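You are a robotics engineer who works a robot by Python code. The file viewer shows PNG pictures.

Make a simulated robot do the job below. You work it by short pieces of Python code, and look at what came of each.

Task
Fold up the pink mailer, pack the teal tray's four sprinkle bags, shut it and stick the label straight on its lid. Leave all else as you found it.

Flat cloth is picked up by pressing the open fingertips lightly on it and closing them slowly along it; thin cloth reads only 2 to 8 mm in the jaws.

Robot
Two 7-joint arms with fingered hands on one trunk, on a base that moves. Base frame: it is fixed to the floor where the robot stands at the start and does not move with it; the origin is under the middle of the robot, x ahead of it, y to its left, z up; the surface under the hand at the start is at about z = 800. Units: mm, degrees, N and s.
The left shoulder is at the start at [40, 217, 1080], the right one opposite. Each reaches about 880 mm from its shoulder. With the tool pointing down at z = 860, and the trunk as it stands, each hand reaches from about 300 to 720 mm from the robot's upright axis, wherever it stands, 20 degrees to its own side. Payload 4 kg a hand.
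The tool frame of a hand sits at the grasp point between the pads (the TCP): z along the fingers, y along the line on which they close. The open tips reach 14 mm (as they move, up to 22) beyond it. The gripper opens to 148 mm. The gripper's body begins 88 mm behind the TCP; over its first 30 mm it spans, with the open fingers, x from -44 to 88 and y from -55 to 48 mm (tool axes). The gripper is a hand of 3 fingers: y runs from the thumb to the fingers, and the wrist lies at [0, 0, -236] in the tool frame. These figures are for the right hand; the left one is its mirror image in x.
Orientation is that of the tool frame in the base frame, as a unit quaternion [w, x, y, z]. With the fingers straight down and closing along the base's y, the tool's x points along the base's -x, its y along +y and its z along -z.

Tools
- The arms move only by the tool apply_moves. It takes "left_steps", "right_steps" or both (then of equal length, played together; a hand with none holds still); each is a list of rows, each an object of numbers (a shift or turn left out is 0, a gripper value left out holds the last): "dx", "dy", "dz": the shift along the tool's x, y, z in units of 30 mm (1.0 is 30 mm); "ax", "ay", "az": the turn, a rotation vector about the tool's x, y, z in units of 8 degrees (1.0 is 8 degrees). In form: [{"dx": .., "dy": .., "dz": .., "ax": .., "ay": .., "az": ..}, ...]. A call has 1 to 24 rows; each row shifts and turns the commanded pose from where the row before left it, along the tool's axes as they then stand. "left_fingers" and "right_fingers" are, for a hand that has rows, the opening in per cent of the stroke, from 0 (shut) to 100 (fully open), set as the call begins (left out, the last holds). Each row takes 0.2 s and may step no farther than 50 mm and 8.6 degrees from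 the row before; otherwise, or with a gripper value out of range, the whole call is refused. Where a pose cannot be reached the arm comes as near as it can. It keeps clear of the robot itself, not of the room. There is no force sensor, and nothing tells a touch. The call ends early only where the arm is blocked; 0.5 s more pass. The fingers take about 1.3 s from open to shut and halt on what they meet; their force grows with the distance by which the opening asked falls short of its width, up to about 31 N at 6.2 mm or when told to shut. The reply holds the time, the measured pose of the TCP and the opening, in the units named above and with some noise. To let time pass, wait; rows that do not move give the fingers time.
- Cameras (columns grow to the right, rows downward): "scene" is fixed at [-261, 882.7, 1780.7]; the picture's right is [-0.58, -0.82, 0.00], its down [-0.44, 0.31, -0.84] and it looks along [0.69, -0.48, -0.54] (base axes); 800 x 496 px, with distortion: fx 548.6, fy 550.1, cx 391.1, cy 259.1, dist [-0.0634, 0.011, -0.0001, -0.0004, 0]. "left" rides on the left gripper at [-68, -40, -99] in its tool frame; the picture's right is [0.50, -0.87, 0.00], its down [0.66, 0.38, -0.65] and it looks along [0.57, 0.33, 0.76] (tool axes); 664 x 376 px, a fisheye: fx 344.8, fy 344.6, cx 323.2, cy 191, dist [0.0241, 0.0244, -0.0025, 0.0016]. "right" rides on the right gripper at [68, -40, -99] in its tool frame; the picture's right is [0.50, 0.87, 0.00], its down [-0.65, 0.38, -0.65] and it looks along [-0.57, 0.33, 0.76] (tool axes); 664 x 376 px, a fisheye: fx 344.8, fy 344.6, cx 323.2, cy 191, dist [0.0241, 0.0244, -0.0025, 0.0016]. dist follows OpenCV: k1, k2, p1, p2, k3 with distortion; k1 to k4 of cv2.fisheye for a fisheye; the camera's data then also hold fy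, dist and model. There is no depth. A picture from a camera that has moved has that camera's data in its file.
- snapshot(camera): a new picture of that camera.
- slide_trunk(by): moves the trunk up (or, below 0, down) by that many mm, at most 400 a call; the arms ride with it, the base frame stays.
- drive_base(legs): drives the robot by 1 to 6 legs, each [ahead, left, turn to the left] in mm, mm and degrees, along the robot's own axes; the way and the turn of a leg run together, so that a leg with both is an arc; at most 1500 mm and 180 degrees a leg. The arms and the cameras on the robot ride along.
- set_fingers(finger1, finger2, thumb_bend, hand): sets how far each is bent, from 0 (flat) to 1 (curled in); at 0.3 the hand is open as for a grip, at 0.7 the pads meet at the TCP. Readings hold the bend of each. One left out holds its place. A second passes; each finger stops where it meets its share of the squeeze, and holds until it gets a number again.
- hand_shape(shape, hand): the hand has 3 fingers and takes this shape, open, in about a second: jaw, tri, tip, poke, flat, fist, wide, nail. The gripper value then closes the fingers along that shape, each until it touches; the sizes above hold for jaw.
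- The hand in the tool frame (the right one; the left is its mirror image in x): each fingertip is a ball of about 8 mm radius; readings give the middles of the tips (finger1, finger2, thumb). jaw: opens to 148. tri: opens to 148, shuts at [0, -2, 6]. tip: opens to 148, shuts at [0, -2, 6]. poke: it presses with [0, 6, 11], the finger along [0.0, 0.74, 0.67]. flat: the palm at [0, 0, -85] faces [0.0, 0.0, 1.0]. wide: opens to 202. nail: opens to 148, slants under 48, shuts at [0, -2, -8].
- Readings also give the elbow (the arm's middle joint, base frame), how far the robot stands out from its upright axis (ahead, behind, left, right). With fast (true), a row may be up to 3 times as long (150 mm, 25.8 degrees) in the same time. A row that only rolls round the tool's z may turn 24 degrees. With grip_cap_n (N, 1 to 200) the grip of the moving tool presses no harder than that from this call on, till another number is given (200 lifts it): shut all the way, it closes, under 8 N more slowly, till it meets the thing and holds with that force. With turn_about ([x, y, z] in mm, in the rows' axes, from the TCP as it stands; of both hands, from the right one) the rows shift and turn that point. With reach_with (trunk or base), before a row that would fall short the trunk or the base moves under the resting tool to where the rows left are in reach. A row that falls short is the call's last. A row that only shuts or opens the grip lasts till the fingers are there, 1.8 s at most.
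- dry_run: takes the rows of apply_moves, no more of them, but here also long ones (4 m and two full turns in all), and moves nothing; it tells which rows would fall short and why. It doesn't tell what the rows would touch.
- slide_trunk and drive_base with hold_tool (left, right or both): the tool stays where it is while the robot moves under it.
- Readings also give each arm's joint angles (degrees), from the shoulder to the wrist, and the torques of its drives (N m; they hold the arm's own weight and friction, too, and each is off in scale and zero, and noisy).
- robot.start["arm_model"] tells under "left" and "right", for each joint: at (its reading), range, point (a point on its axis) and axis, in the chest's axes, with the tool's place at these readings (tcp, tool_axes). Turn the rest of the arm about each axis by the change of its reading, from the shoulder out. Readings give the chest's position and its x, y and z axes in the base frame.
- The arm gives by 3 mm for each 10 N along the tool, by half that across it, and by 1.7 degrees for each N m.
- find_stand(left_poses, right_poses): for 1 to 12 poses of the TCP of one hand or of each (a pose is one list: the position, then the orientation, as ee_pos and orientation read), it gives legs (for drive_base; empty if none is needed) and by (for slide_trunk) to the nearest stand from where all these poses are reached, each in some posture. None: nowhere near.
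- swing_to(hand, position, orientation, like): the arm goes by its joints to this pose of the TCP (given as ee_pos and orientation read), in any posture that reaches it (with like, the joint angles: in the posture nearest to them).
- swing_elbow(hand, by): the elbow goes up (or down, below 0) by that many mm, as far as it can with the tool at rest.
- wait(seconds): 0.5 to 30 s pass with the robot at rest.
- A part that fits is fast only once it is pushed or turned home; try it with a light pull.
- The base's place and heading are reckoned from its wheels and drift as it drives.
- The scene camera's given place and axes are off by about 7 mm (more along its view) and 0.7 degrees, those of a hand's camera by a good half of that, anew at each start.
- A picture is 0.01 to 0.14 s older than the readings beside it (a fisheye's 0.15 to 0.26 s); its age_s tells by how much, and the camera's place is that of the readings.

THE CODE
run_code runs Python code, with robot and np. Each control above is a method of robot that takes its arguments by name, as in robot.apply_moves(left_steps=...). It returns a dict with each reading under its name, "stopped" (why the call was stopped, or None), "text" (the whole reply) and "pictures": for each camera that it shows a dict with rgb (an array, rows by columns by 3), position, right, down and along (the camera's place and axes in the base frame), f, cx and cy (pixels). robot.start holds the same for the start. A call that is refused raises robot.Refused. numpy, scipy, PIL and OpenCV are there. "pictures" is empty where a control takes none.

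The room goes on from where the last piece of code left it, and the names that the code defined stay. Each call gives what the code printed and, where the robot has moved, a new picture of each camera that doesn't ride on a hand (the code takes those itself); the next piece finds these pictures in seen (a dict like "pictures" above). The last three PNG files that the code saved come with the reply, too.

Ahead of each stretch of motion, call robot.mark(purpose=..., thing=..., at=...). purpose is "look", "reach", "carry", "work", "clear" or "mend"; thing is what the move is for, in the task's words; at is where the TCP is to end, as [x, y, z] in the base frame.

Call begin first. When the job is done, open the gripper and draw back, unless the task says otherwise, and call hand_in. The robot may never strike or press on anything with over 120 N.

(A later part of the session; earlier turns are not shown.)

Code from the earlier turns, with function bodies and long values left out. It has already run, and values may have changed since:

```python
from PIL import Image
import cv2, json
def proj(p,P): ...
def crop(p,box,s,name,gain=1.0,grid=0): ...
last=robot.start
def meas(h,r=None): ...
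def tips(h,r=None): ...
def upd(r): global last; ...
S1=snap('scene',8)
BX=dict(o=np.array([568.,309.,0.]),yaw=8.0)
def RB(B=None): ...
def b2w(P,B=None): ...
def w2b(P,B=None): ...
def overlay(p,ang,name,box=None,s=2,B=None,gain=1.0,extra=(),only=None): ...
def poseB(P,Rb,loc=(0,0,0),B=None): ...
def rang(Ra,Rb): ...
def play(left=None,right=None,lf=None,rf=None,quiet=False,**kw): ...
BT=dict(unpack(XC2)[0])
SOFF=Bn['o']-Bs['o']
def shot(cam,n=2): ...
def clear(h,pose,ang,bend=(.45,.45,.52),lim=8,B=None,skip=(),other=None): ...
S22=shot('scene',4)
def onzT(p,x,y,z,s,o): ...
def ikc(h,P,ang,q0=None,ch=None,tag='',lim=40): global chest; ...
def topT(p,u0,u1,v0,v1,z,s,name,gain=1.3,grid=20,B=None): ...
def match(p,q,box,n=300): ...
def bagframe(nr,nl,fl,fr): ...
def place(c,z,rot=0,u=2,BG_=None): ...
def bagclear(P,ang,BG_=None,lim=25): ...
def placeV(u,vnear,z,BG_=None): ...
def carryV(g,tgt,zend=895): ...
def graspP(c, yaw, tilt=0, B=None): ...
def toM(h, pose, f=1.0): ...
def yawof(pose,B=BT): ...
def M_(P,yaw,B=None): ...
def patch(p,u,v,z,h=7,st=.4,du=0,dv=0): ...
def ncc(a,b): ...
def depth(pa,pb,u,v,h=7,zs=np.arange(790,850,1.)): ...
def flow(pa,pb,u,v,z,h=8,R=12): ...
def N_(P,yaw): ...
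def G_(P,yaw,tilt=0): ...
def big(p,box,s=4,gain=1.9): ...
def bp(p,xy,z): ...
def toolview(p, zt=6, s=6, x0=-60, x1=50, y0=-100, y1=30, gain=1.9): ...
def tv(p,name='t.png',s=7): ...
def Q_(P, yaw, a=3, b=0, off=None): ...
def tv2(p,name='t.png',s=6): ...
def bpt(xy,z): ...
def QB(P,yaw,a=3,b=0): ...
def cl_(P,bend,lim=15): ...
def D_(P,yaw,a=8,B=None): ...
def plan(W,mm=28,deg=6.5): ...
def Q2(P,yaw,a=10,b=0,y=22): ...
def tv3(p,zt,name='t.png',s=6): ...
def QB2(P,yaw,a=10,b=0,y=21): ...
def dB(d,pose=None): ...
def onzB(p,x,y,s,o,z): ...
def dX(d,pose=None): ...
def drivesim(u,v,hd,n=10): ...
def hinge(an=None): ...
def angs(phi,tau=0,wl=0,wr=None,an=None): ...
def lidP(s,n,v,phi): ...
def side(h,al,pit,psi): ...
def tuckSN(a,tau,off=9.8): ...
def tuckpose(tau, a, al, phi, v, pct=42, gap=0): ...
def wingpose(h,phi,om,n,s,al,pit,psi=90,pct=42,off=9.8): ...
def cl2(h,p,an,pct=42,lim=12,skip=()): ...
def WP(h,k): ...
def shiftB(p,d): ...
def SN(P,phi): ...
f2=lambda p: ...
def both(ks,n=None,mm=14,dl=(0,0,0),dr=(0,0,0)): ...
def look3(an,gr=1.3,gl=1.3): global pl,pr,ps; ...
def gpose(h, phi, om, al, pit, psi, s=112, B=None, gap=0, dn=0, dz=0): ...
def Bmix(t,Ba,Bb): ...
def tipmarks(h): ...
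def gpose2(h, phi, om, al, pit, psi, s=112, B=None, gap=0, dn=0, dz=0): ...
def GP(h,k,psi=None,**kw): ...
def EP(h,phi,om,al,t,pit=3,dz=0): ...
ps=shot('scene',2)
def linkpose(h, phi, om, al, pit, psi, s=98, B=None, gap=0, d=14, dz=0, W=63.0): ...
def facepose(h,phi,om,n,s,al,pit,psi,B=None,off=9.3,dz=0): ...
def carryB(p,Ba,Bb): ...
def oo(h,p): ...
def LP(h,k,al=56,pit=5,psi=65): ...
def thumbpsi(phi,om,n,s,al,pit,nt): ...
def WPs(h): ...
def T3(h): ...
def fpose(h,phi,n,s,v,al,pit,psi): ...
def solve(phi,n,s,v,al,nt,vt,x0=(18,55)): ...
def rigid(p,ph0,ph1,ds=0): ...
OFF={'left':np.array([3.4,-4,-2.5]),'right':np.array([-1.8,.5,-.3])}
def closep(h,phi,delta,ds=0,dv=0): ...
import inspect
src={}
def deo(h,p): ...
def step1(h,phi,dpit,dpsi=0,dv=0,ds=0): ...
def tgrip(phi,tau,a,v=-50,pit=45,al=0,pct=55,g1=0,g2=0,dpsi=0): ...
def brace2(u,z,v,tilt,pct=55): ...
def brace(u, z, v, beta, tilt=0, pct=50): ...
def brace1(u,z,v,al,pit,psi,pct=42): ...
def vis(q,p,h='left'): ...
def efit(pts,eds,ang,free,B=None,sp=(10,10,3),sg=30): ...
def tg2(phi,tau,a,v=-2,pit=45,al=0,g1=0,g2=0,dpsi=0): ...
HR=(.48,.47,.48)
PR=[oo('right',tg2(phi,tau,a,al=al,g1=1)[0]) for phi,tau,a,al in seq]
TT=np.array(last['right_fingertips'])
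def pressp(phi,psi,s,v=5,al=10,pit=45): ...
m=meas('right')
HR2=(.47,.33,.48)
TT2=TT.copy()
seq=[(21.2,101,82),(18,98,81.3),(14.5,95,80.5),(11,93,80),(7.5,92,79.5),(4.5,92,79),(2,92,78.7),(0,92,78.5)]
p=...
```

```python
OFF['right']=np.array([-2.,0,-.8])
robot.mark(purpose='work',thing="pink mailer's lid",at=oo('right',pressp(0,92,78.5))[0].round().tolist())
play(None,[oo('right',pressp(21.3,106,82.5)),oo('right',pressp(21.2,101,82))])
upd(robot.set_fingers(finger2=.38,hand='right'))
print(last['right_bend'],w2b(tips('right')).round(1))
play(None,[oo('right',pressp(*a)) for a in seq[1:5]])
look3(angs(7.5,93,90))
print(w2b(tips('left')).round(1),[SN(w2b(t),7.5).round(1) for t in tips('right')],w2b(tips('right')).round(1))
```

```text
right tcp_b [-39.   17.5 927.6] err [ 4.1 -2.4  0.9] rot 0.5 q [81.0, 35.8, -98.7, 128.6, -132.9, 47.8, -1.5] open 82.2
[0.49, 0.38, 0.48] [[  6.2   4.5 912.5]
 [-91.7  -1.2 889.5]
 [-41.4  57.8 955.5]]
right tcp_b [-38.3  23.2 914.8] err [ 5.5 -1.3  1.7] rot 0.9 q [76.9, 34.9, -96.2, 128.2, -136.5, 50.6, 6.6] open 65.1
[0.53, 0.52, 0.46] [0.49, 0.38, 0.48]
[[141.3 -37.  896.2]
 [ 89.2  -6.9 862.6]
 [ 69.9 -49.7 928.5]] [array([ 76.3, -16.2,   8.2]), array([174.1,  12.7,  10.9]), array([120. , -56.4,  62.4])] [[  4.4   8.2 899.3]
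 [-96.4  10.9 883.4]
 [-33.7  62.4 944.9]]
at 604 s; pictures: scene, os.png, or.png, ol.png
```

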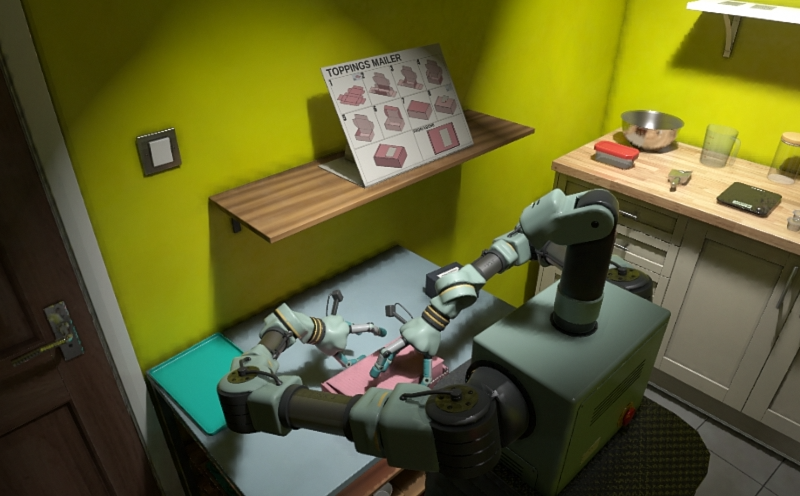

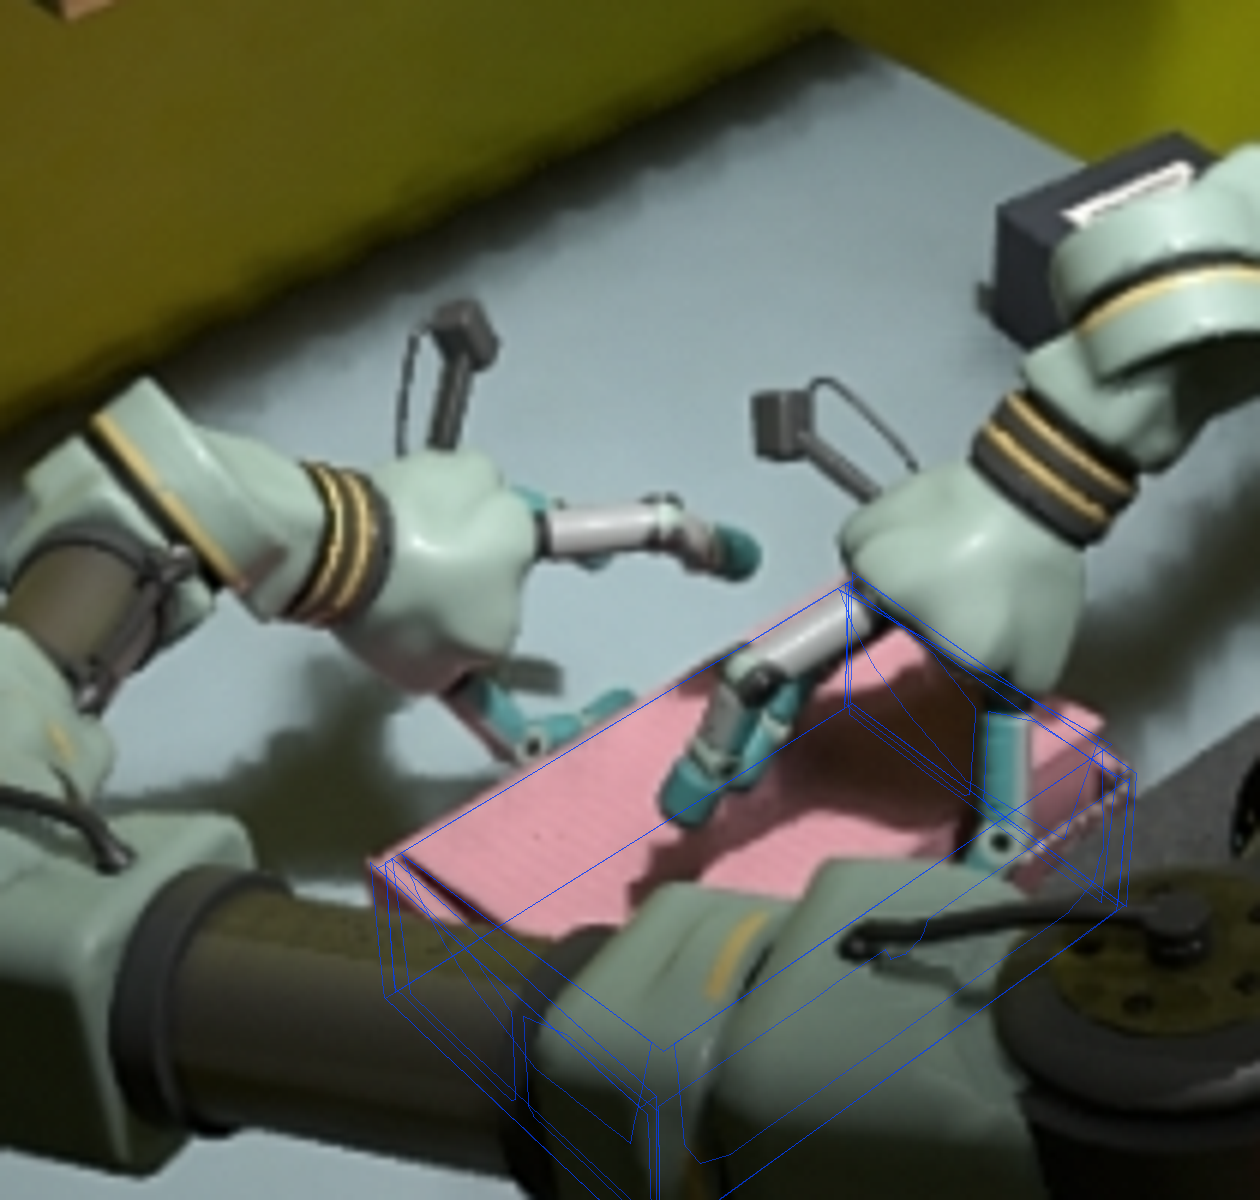

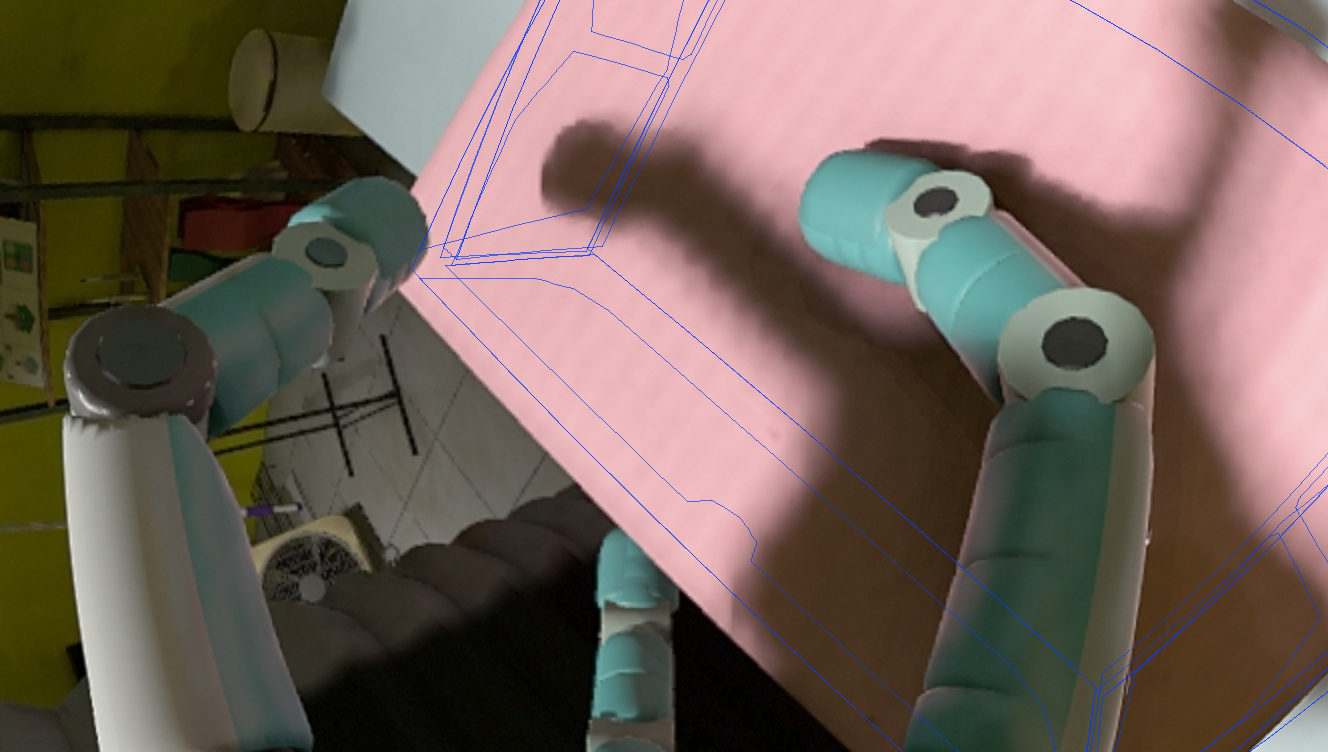

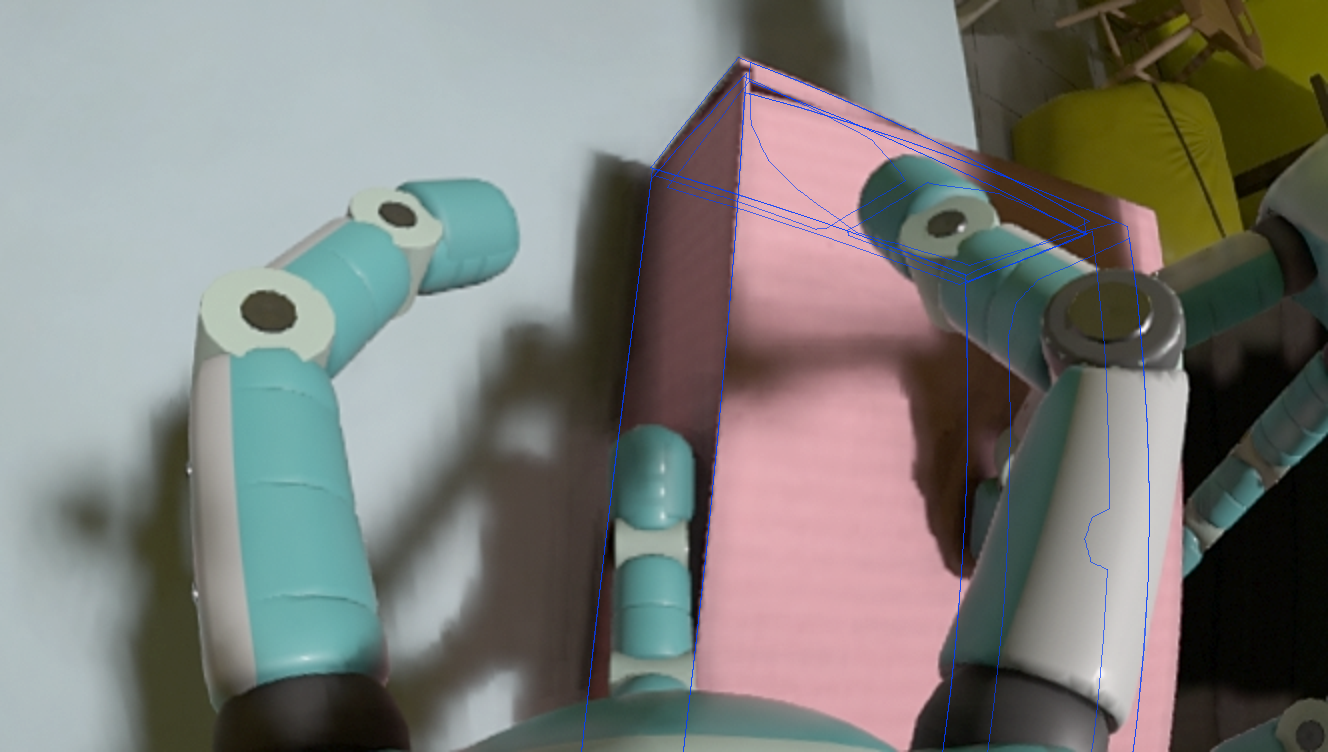

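```python
print(last['right_fingertips'],TT[0])
seq=[(4.5,92,79,6,10,49),(1.5,92,78.7,6.5,10,53),(-1,92,78.5,7,10,56),(-3,92,78.5,7.5,10,58)]
PR=[oo('right',pressp(*a)) for a in seq]
print(clear('right',pressp(0,92,78.5,7.5,10,58),angs(0,90,90),(.49,.38,.48),lim=15,other=meas('left')+((.53,.52,.46),)))
ikc('right',PR,angs(5,92,90))
robot.mark(purpose='work',thing="pink mailer's lid",at=PR[-1][0].round().tolist())
play(None,PR)
look3(angs(2,90,90))
print(last['right_fingertips'],[SN(w2b(t),0).round(1) for t in tips('right')],w2b(tips('right')).round(1))
```

```text
[[43.9, 17.8, 6.5], [-56.6, 35.8, 5.8], [-0.5, -49.2, 6.4]] [44.  24.6  6.3]
{'f22~front': 13, 'f2T~front': 13, 'f12~lid': 5, 'f1T~lid': 1}
 right 4 worst 0.0 marg 18 q4 123..126 [  81.   26.  -99.  123. -132.   63.    4.] elb [ -55. -369. 1132.] {}
right tcp_b [-41.5  31.2 898.2] err [ 2.8 -0.   2.7] rot 0.6 q [84.0, 25.9, -101.1, 124.3, -132.8, 61.3, 7.0] open 65.9
[0.53, 0.52, 0.46] [0.49, 0.38, 0.48]
[[42.5, 18.7, 5.3], [-56.6, 35.8, 5.8], [-0.5, -49.2, 6.4]] [array([ 79. , -11.7,  11.9]), array([178.8,   0.5,  12.6]), array([113.7, -45.5,  76. ])] [[  -1.1   11.9  885. ]
 [-100.9   12.6  872.8]
 [ -35.8   76.   918.8]]
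at 605 s; pictures: scene, os.png, or.png, ol.png
```

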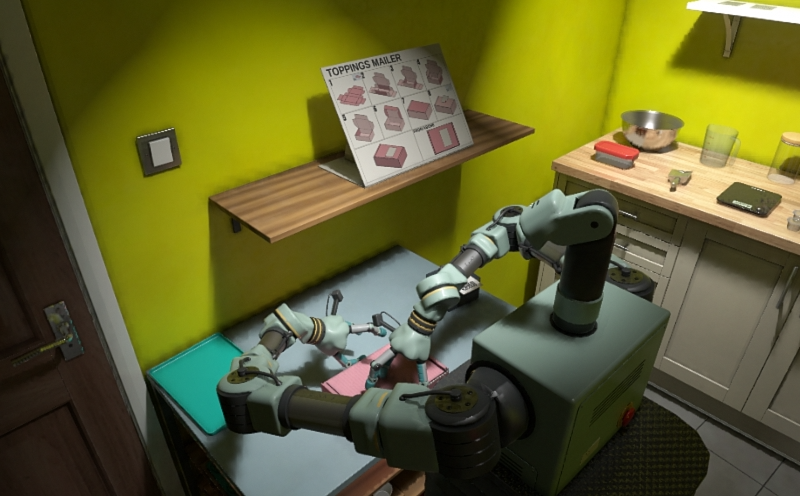

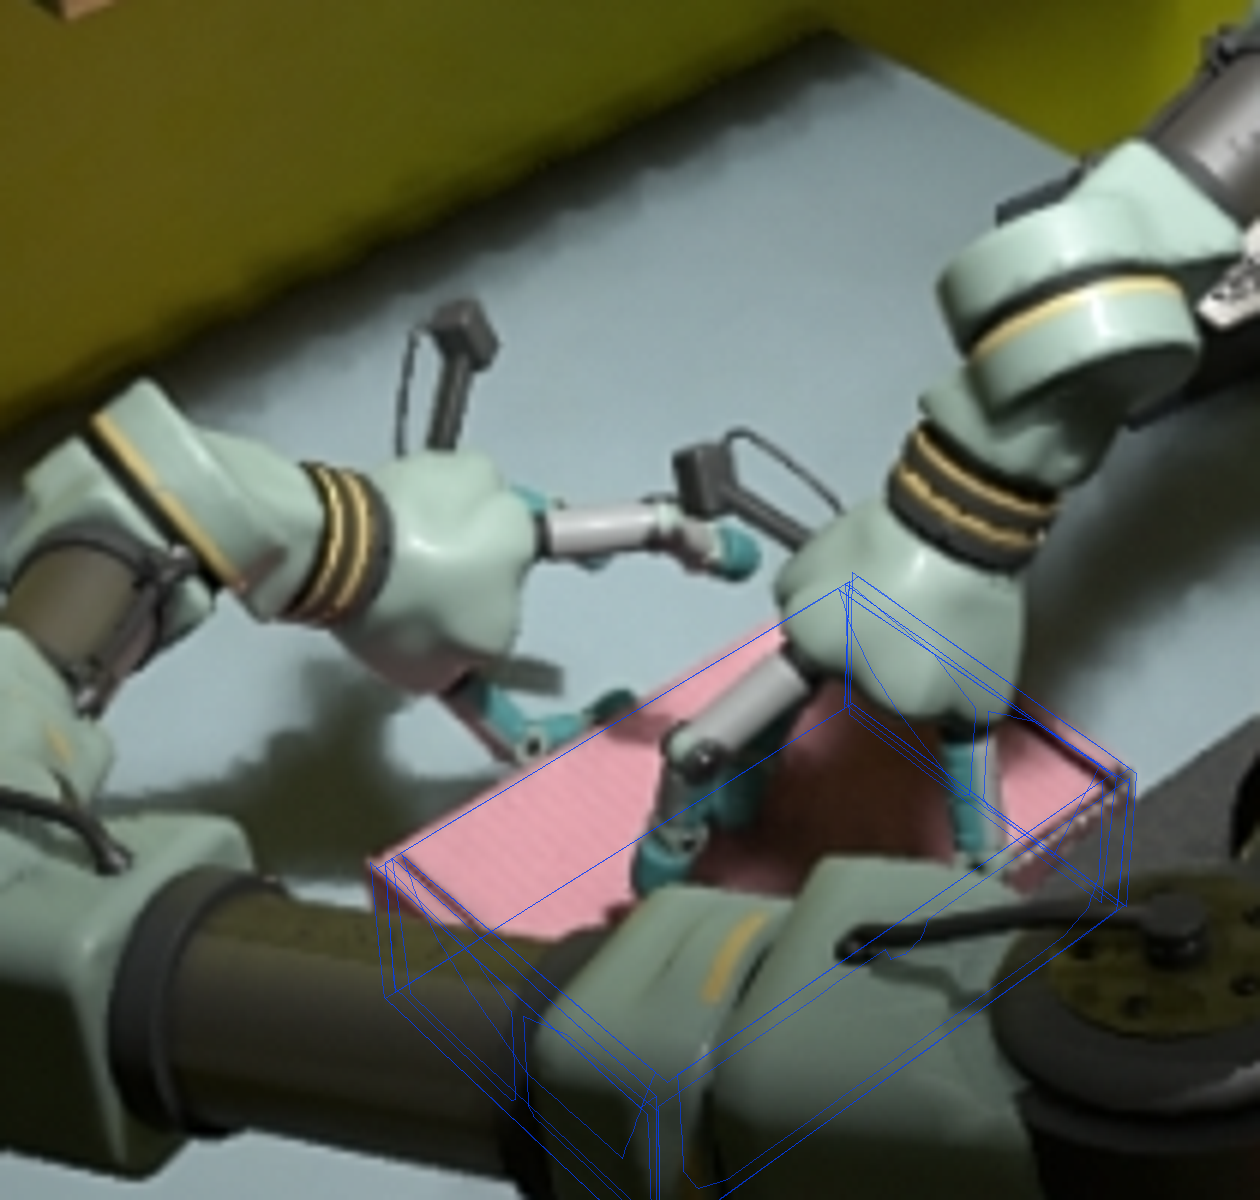

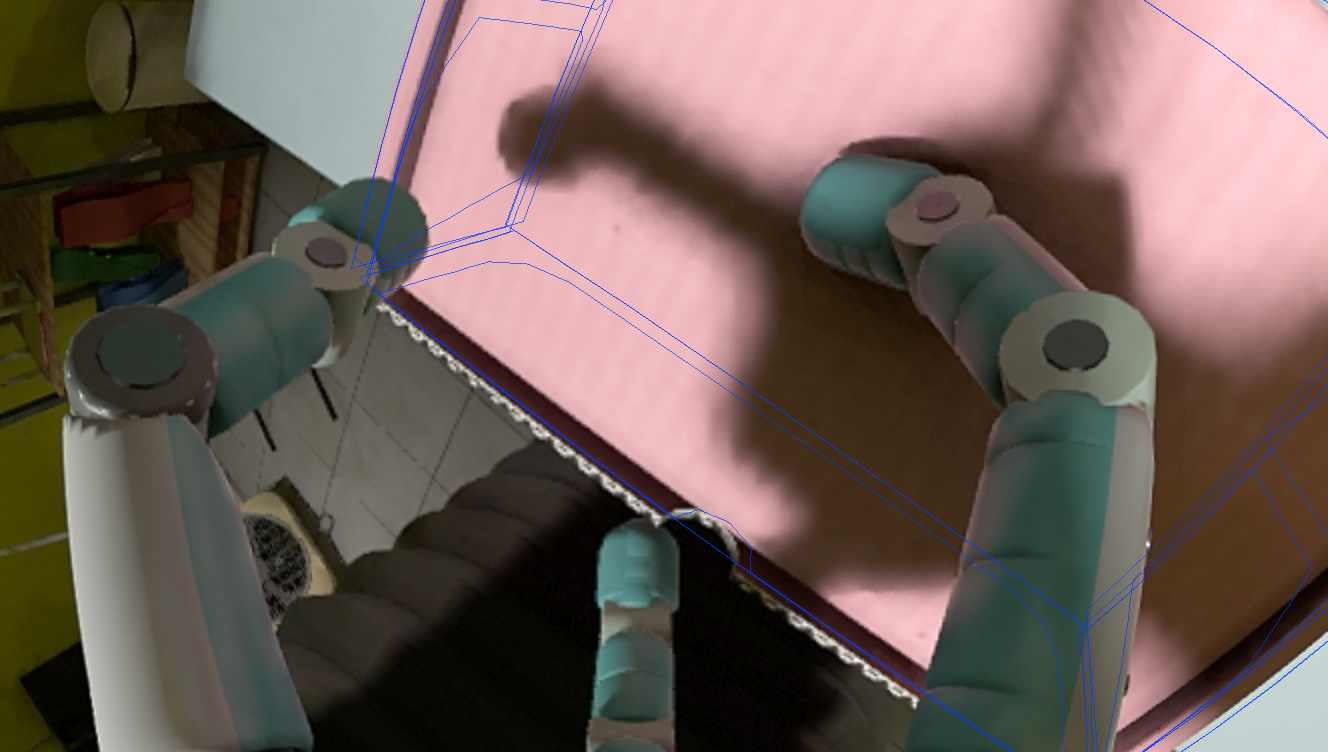

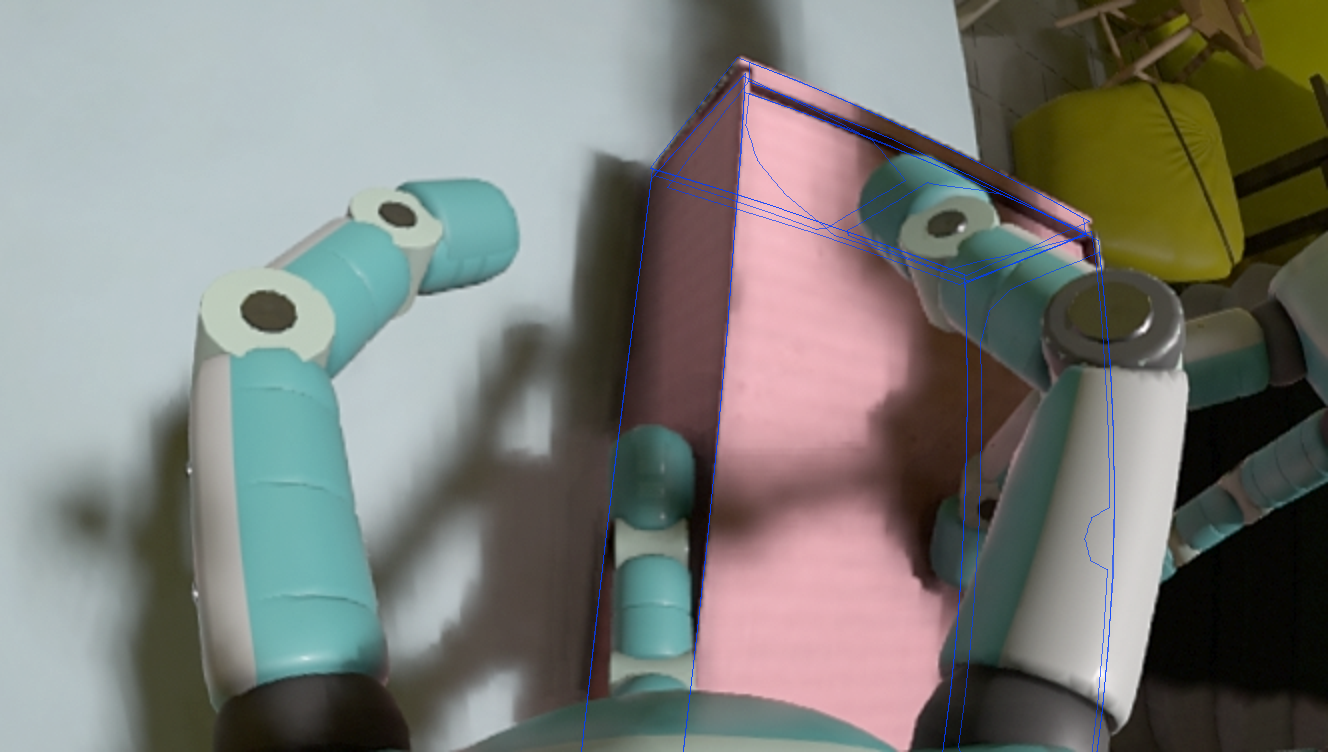

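```python
pc=shot('scene',6)
crop(pc,(350,100,480,190),9,'c1.png',gain=1.1)
p0=robot.start['pictures']['scene']
crop(p0,(410,245,500,325),12,'c2.png',gain=1.1)
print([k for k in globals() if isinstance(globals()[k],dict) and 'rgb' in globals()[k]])
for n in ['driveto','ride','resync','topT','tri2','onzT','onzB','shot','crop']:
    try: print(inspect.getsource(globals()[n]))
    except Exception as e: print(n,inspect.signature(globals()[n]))
print({k:v for k,v in last.items() if k not in('pictures','text')})
```

```text
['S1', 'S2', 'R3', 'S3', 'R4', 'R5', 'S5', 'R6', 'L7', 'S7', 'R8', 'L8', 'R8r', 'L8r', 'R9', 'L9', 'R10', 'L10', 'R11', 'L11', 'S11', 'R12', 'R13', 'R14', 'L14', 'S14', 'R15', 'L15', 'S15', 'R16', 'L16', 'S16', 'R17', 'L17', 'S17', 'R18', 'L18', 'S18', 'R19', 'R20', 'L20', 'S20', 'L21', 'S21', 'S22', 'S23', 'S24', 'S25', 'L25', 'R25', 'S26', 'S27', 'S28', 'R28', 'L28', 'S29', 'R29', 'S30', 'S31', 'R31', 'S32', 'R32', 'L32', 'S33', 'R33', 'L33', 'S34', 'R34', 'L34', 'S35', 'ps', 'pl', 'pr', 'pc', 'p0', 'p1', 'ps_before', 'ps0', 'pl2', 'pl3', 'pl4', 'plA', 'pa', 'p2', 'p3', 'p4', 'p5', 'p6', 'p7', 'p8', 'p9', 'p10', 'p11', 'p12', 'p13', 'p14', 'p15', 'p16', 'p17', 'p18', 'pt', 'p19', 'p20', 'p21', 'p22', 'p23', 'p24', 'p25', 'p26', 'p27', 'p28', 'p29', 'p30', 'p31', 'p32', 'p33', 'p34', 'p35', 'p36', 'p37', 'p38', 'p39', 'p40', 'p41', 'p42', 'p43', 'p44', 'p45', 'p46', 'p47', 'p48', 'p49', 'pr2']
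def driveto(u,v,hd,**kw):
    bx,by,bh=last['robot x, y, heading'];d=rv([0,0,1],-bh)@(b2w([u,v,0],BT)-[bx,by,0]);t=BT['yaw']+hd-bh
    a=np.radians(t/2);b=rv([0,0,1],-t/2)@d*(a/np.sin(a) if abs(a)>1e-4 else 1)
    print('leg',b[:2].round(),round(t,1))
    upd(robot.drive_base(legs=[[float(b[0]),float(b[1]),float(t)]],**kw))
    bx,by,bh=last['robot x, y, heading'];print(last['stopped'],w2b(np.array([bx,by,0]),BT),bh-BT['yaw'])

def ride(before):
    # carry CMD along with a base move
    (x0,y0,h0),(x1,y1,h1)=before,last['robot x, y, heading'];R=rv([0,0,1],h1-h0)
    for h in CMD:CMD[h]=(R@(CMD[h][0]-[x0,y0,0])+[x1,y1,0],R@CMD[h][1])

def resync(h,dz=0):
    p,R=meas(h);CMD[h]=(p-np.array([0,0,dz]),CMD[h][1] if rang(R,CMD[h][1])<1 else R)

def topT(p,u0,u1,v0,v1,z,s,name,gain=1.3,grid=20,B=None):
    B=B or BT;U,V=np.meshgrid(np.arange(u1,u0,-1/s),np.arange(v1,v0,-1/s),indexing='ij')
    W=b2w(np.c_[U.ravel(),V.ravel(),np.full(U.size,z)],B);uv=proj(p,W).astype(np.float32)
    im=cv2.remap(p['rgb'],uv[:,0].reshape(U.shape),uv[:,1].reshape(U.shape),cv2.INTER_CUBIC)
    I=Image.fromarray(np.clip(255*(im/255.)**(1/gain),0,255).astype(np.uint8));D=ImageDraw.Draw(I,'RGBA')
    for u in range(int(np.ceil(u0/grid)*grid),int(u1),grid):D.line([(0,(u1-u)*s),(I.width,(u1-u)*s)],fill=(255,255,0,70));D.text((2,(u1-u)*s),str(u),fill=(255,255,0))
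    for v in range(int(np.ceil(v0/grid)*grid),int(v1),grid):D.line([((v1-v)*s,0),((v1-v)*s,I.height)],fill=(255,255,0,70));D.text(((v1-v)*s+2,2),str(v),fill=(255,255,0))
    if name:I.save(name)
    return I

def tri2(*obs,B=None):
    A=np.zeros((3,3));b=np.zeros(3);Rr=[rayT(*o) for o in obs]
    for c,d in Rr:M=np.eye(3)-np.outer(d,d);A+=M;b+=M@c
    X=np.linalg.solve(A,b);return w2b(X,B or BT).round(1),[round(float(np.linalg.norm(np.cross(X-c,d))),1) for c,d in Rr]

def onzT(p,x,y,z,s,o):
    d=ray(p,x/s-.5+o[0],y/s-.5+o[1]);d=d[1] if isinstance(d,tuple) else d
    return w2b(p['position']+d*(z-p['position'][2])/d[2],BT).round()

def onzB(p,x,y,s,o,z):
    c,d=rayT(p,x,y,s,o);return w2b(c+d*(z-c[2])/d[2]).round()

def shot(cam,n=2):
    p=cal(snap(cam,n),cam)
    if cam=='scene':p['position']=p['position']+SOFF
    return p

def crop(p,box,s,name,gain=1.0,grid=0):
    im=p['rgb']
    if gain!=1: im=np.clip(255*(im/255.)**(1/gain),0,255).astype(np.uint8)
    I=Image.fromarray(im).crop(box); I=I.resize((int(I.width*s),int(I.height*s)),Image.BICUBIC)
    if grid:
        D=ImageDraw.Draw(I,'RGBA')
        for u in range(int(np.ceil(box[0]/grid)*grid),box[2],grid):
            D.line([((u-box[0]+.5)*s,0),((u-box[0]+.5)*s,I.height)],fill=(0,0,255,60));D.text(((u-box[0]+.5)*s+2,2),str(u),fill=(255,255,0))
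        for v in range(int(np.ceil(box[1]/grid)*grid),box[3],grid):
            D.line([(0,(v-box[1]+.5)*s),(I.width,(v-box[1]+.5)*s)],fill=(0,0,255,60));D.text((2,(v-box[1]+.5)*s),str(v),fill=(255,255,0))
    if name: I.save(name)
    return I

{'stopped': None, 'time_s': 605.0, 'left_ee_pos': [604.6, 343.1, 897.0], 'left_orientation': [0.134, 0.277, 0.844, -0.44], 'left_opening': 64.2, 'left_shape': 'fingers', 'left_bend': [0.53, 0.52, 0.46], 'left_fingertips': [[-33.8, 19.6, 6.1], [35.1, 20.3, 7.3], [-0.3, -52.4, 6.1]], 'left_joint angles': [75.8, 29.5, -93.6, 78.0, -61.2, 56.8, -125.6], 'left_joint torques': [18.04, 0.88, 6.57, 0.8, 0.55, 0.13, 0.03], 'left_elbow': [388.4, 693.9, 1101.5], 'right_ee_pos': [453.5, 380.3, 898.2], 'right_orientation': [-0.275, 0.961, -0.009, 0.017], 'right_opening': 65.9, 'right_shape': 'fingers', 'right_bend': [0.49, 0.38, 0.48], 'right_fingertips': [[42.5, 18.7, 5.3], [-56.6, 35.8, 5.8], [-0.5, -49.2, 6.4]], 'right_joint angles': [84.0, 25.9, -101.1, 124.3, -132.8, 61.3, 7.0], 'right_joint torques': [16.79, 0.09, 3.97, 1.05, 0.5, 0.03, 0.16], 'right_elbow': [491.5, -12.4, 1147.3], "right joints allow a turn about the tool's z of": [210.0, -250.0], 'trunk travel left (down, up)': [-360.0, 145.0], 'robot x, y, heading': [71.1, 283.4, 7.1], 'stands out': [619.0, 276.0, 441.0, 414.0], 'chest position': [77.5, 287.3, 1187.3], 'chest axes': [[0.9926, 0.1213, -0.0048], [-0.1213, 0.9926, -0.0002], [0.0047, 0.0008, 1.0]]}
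at 605 s; pictures: c1.png, c2.png
```

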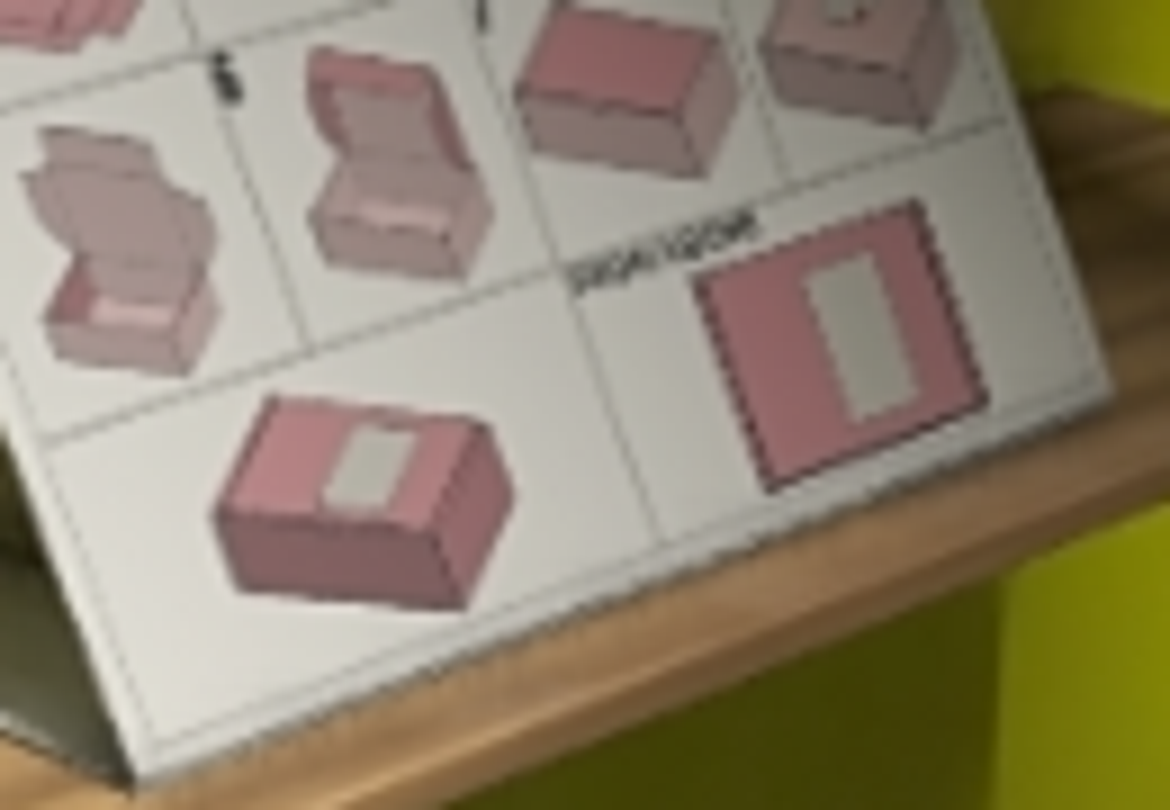

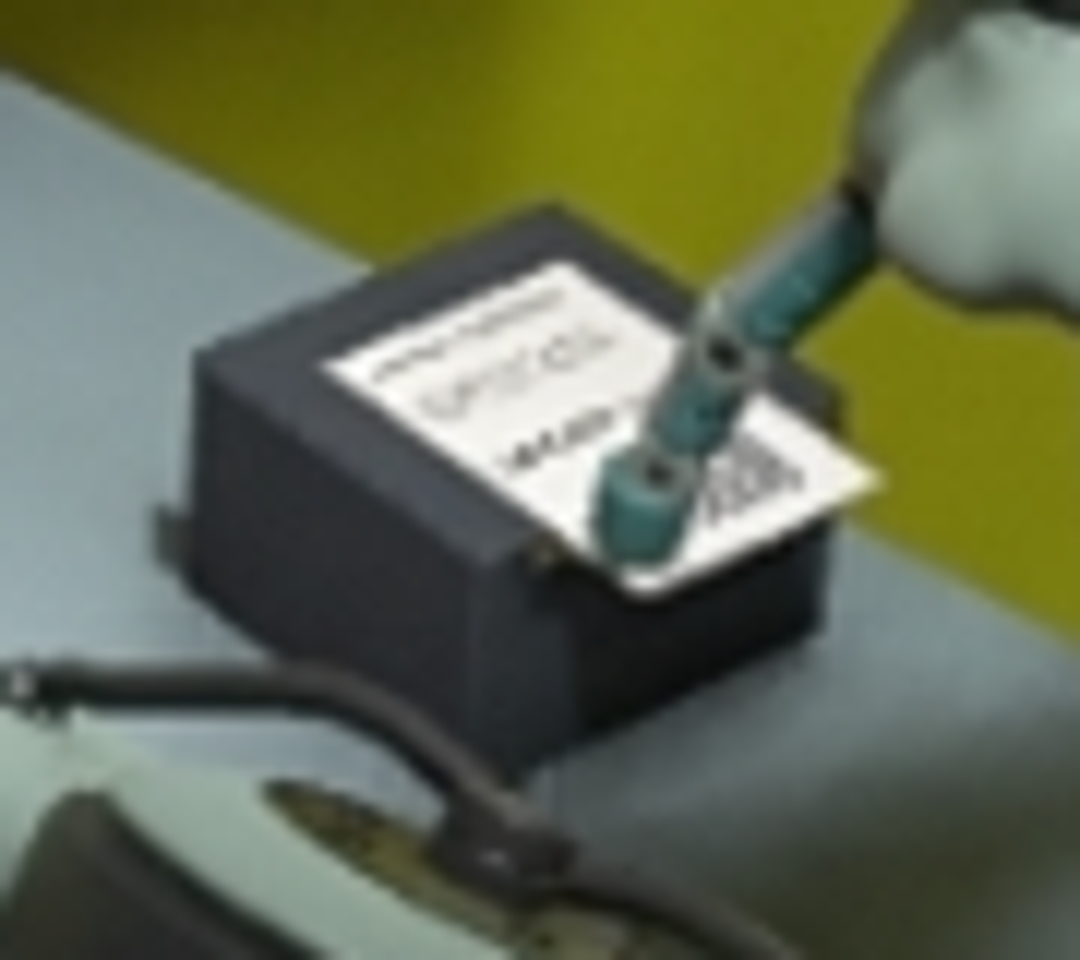

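```python
pc=shot('scene',12)
crop(pc,(395,50,480,165),9,'c1.png',gain=1.1)
src_=np.float32([[694,274],[921,196],[992,402],[767,495]])/9-.5+np.float32([350,100])
dst=np.float32([[100,100],[100+252*3,100],[100+252*3,100+163*3],[100,100+163*3]])
M=cv2.getPerspectiveTransform(src_,dst)
Image.fromarray(cv2.warpPerspective(pc['rgb'],M,(956,690),flags=cv2.INTER_CUBIC)).save('c2.png')
```

```text
at 605 s; pictures: c1.png, c2.png
```

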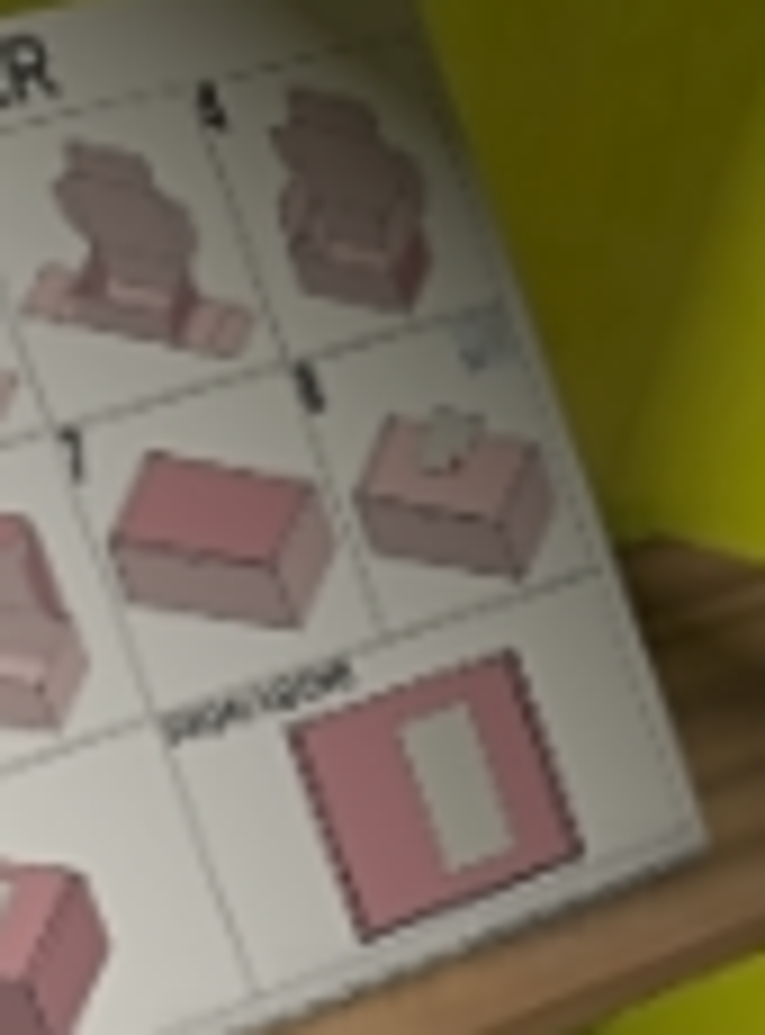

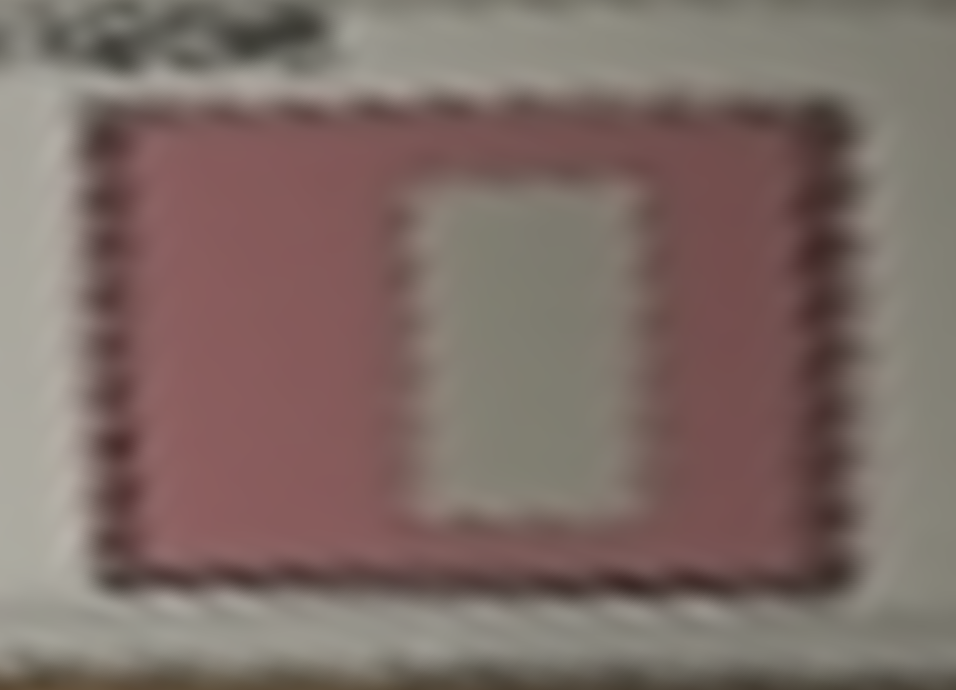

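```python
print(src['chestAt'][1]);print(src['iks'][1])
# find earlier scene pictures in which the label is fully seen
cands=[]
for k,v in list(globals().items()):
    if isinstance(v,dict) and 'rgb' in v and v['rgb'].shape[1]==800:
        a=v['rgb'][262:298,432:488].astype(float);cands.append(((a.min(2)>170).sum(),k))
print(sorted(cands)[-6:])
pb=globals()[sorted(cands)[-1][1]]
crop(pb,(415,250,495,320),13,'c1.png')
# hand pictures that look at the dispenser
Lw=b2w([70,-370,858],BT)
for k,v in list(globals().items()):
    if isinstance(v,dict) and 'rgb' in v and v['rgb'].shape[1]==664:
        d=Lw-np.array(v['position']);
        if d@v['along']>50:
            x,y=proj(v,np.array([Lw]))[0]
            if 20<x<644 and 20<y<356:print(k,round(np.linalg.norm(d)),round(x),round(y))
```

```text
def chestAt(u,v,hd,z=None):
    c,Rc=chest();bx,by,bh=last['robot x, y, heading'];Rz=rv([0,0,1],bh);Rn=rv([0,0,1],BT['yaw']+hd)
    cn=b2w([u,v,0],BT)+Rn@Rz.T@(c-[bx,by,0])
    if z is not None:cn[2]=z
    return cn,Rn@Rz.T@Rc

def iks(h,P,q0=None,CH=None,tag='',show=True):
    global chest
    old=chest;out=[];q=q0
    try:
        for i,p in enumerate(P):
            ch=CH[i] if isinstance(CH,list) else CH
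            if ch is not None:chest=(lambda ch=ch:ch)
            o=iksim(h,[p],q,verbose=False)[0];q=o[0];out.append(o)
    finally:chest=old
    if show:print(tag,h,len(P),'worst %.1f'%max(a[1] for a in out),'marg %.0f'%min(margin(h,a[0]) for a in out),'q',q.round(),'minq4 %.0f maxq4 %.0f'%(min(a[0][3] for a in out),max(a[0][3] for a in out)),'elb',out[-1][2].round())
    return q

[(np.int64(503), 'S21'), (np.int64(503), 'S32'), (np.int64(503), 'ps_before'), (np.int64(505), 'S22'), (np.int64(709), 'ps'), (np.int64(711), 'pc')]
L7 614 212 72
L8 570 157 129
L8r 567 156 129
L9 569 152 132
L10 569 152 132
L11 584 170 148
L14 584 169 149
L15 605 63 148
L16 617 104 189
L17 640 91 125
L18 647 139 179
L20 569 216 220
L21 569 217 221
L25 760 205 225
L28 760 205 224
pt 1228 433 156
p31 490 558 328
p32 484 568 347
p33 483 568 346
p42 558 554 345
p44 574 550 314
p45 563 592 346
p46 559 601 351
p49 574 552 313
at 605 s; pictures: c1.png
```

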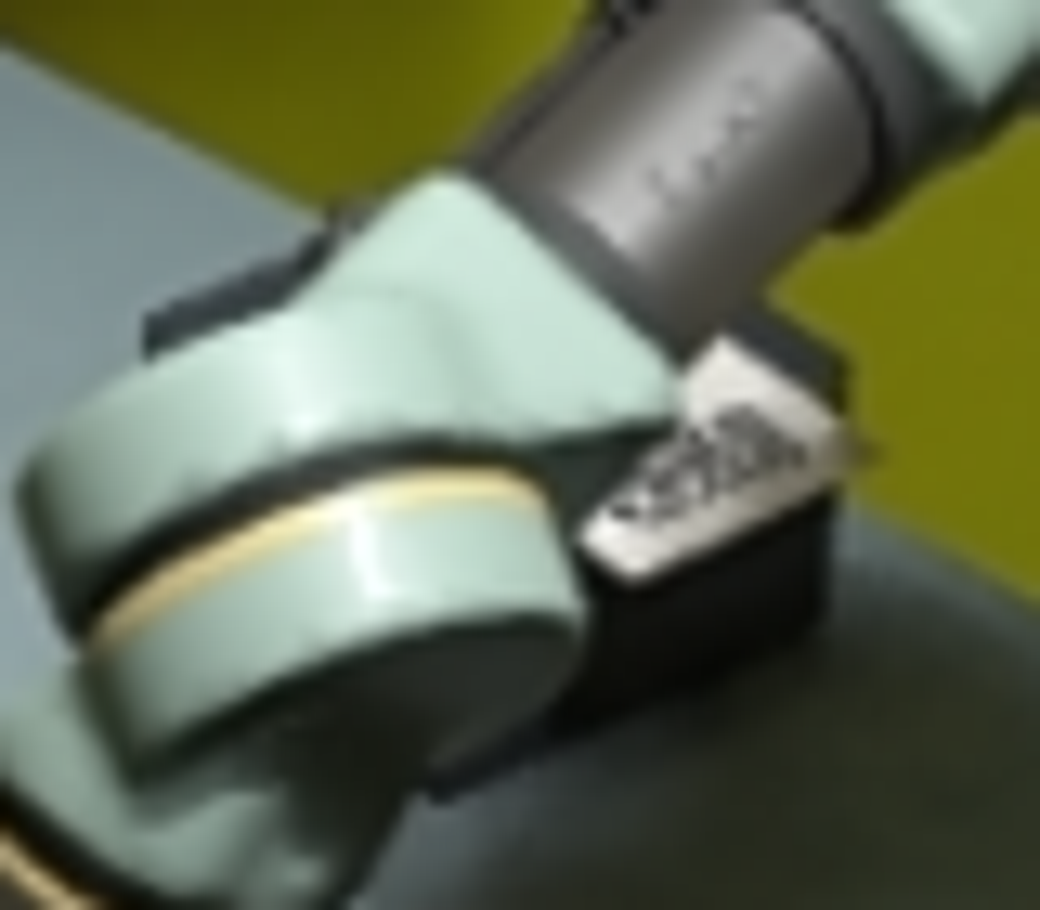

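```python
pb=dict(S22);print(pb['position'],pc['position'],S1['position'],SOFF)
pb.update({k:pc[k] for k in pc if k not in('rgb',)})
crop(pb,(415,250,495,320),13,'c1.png')
topT(pb,0,220,-470,-280,858,4.5,'c2.png',gain=1.2);
```

```text
[-256.2  870.2 1776.7] [-256.2  870.2 1776.7] [-261.   882.7 1780.7] [3.  1.5 0. ]
at 605 s; pictures: c1.png, c2.png
```

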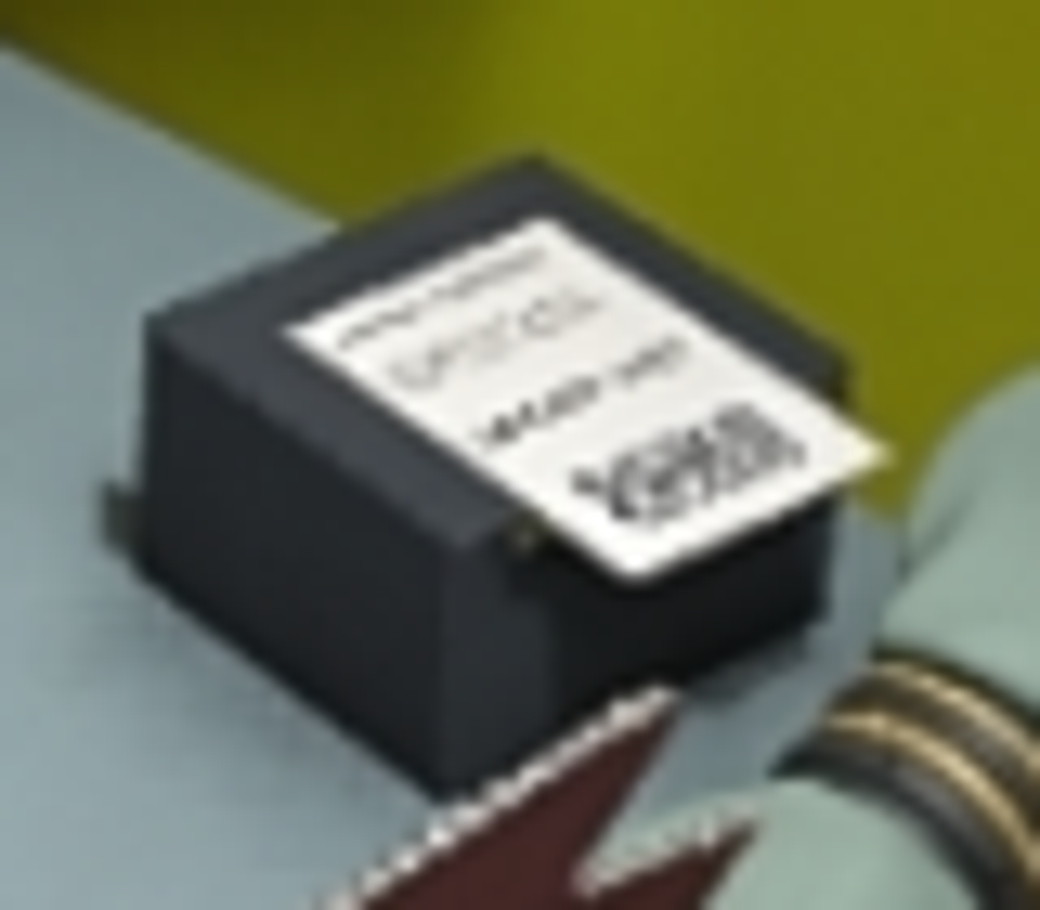

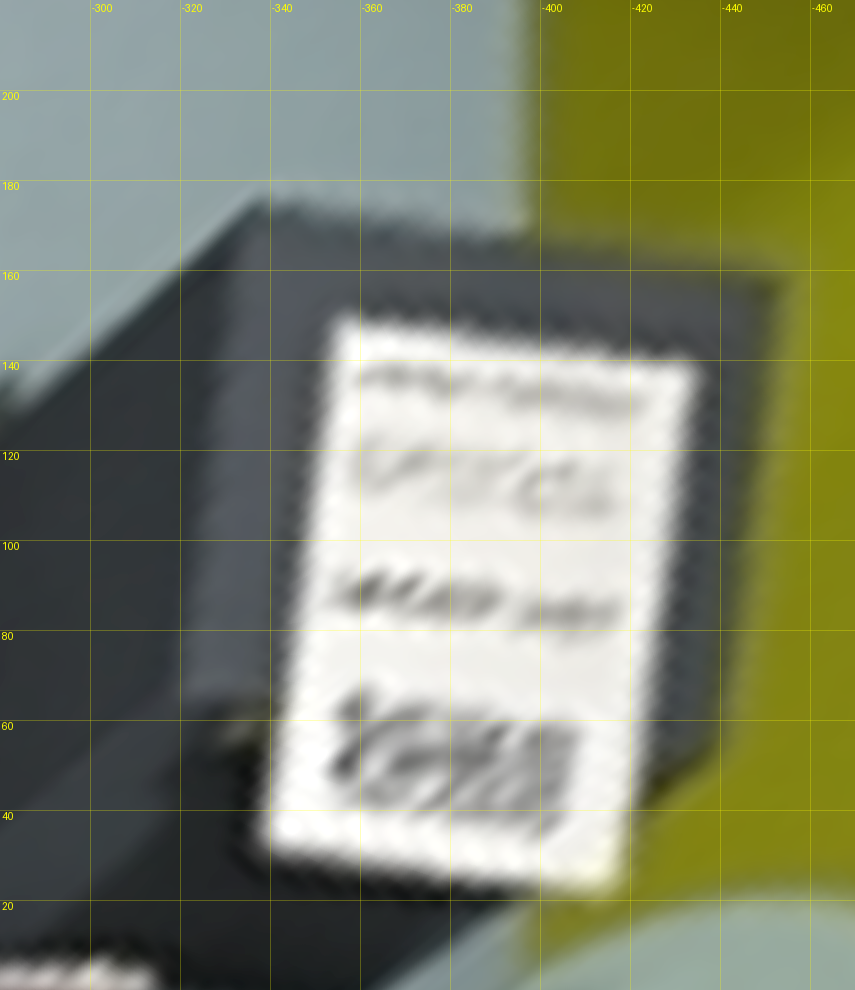

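```python
og=np.array([415,250])
for top,bot in [((148,320),(133,565)),((447,550),(443,795)),((845,365),(827,615))]:
    b=onzT(pb,*bot,799.3,13,og)
    zs=np.arange(840,890,.5);e=[np.linalg.norm(proj(pb,b2w(np.array([[b[0],b[1],z]]),BT))[0]-(np.array(top)/13-.5+og)) for z in zs];print(b,zs[np.argmin(e)],min(e))
for z in (858,865,872):print(z,[onzT(pb,x,y,z,13,og).tolist() for x,y in [(632,583),(897,457),(543,215),(278,330)]])
print('box in BT',w2b(np.array(BX['o']),BT),BX['yaw']-BT['yaw'])
```

```text
[ 165. -324.  799.] 868.0 0.4418015526347965
[  58. -311.  799.] 866.0 1.115135539188621
[  41. -425.  799.] 868.5 0.6096915497869605
858 [[31.0, -338.0, 858.0], [21.0, -417.0, 858.0], [139.0, -435.0, 858.0], [151.0, -354.0, 858.0]]
865 [[26.0, -330.0, 865.0], [15.0, -408.0, 865.0], [133.0, -426.0, 865.0], [144.0, -347.0, 865.0]]
872 [[20.0, -322.0, 872.0], [9.0, -400.0, 872.0], [126.0, -418.0, 872.0], [137.0, -339.0, 872.0]]
box in BT [-61.8  50.2   0. ] -1.6228696137520302
at 605 s; pictures: none, as the robot has not moved
```

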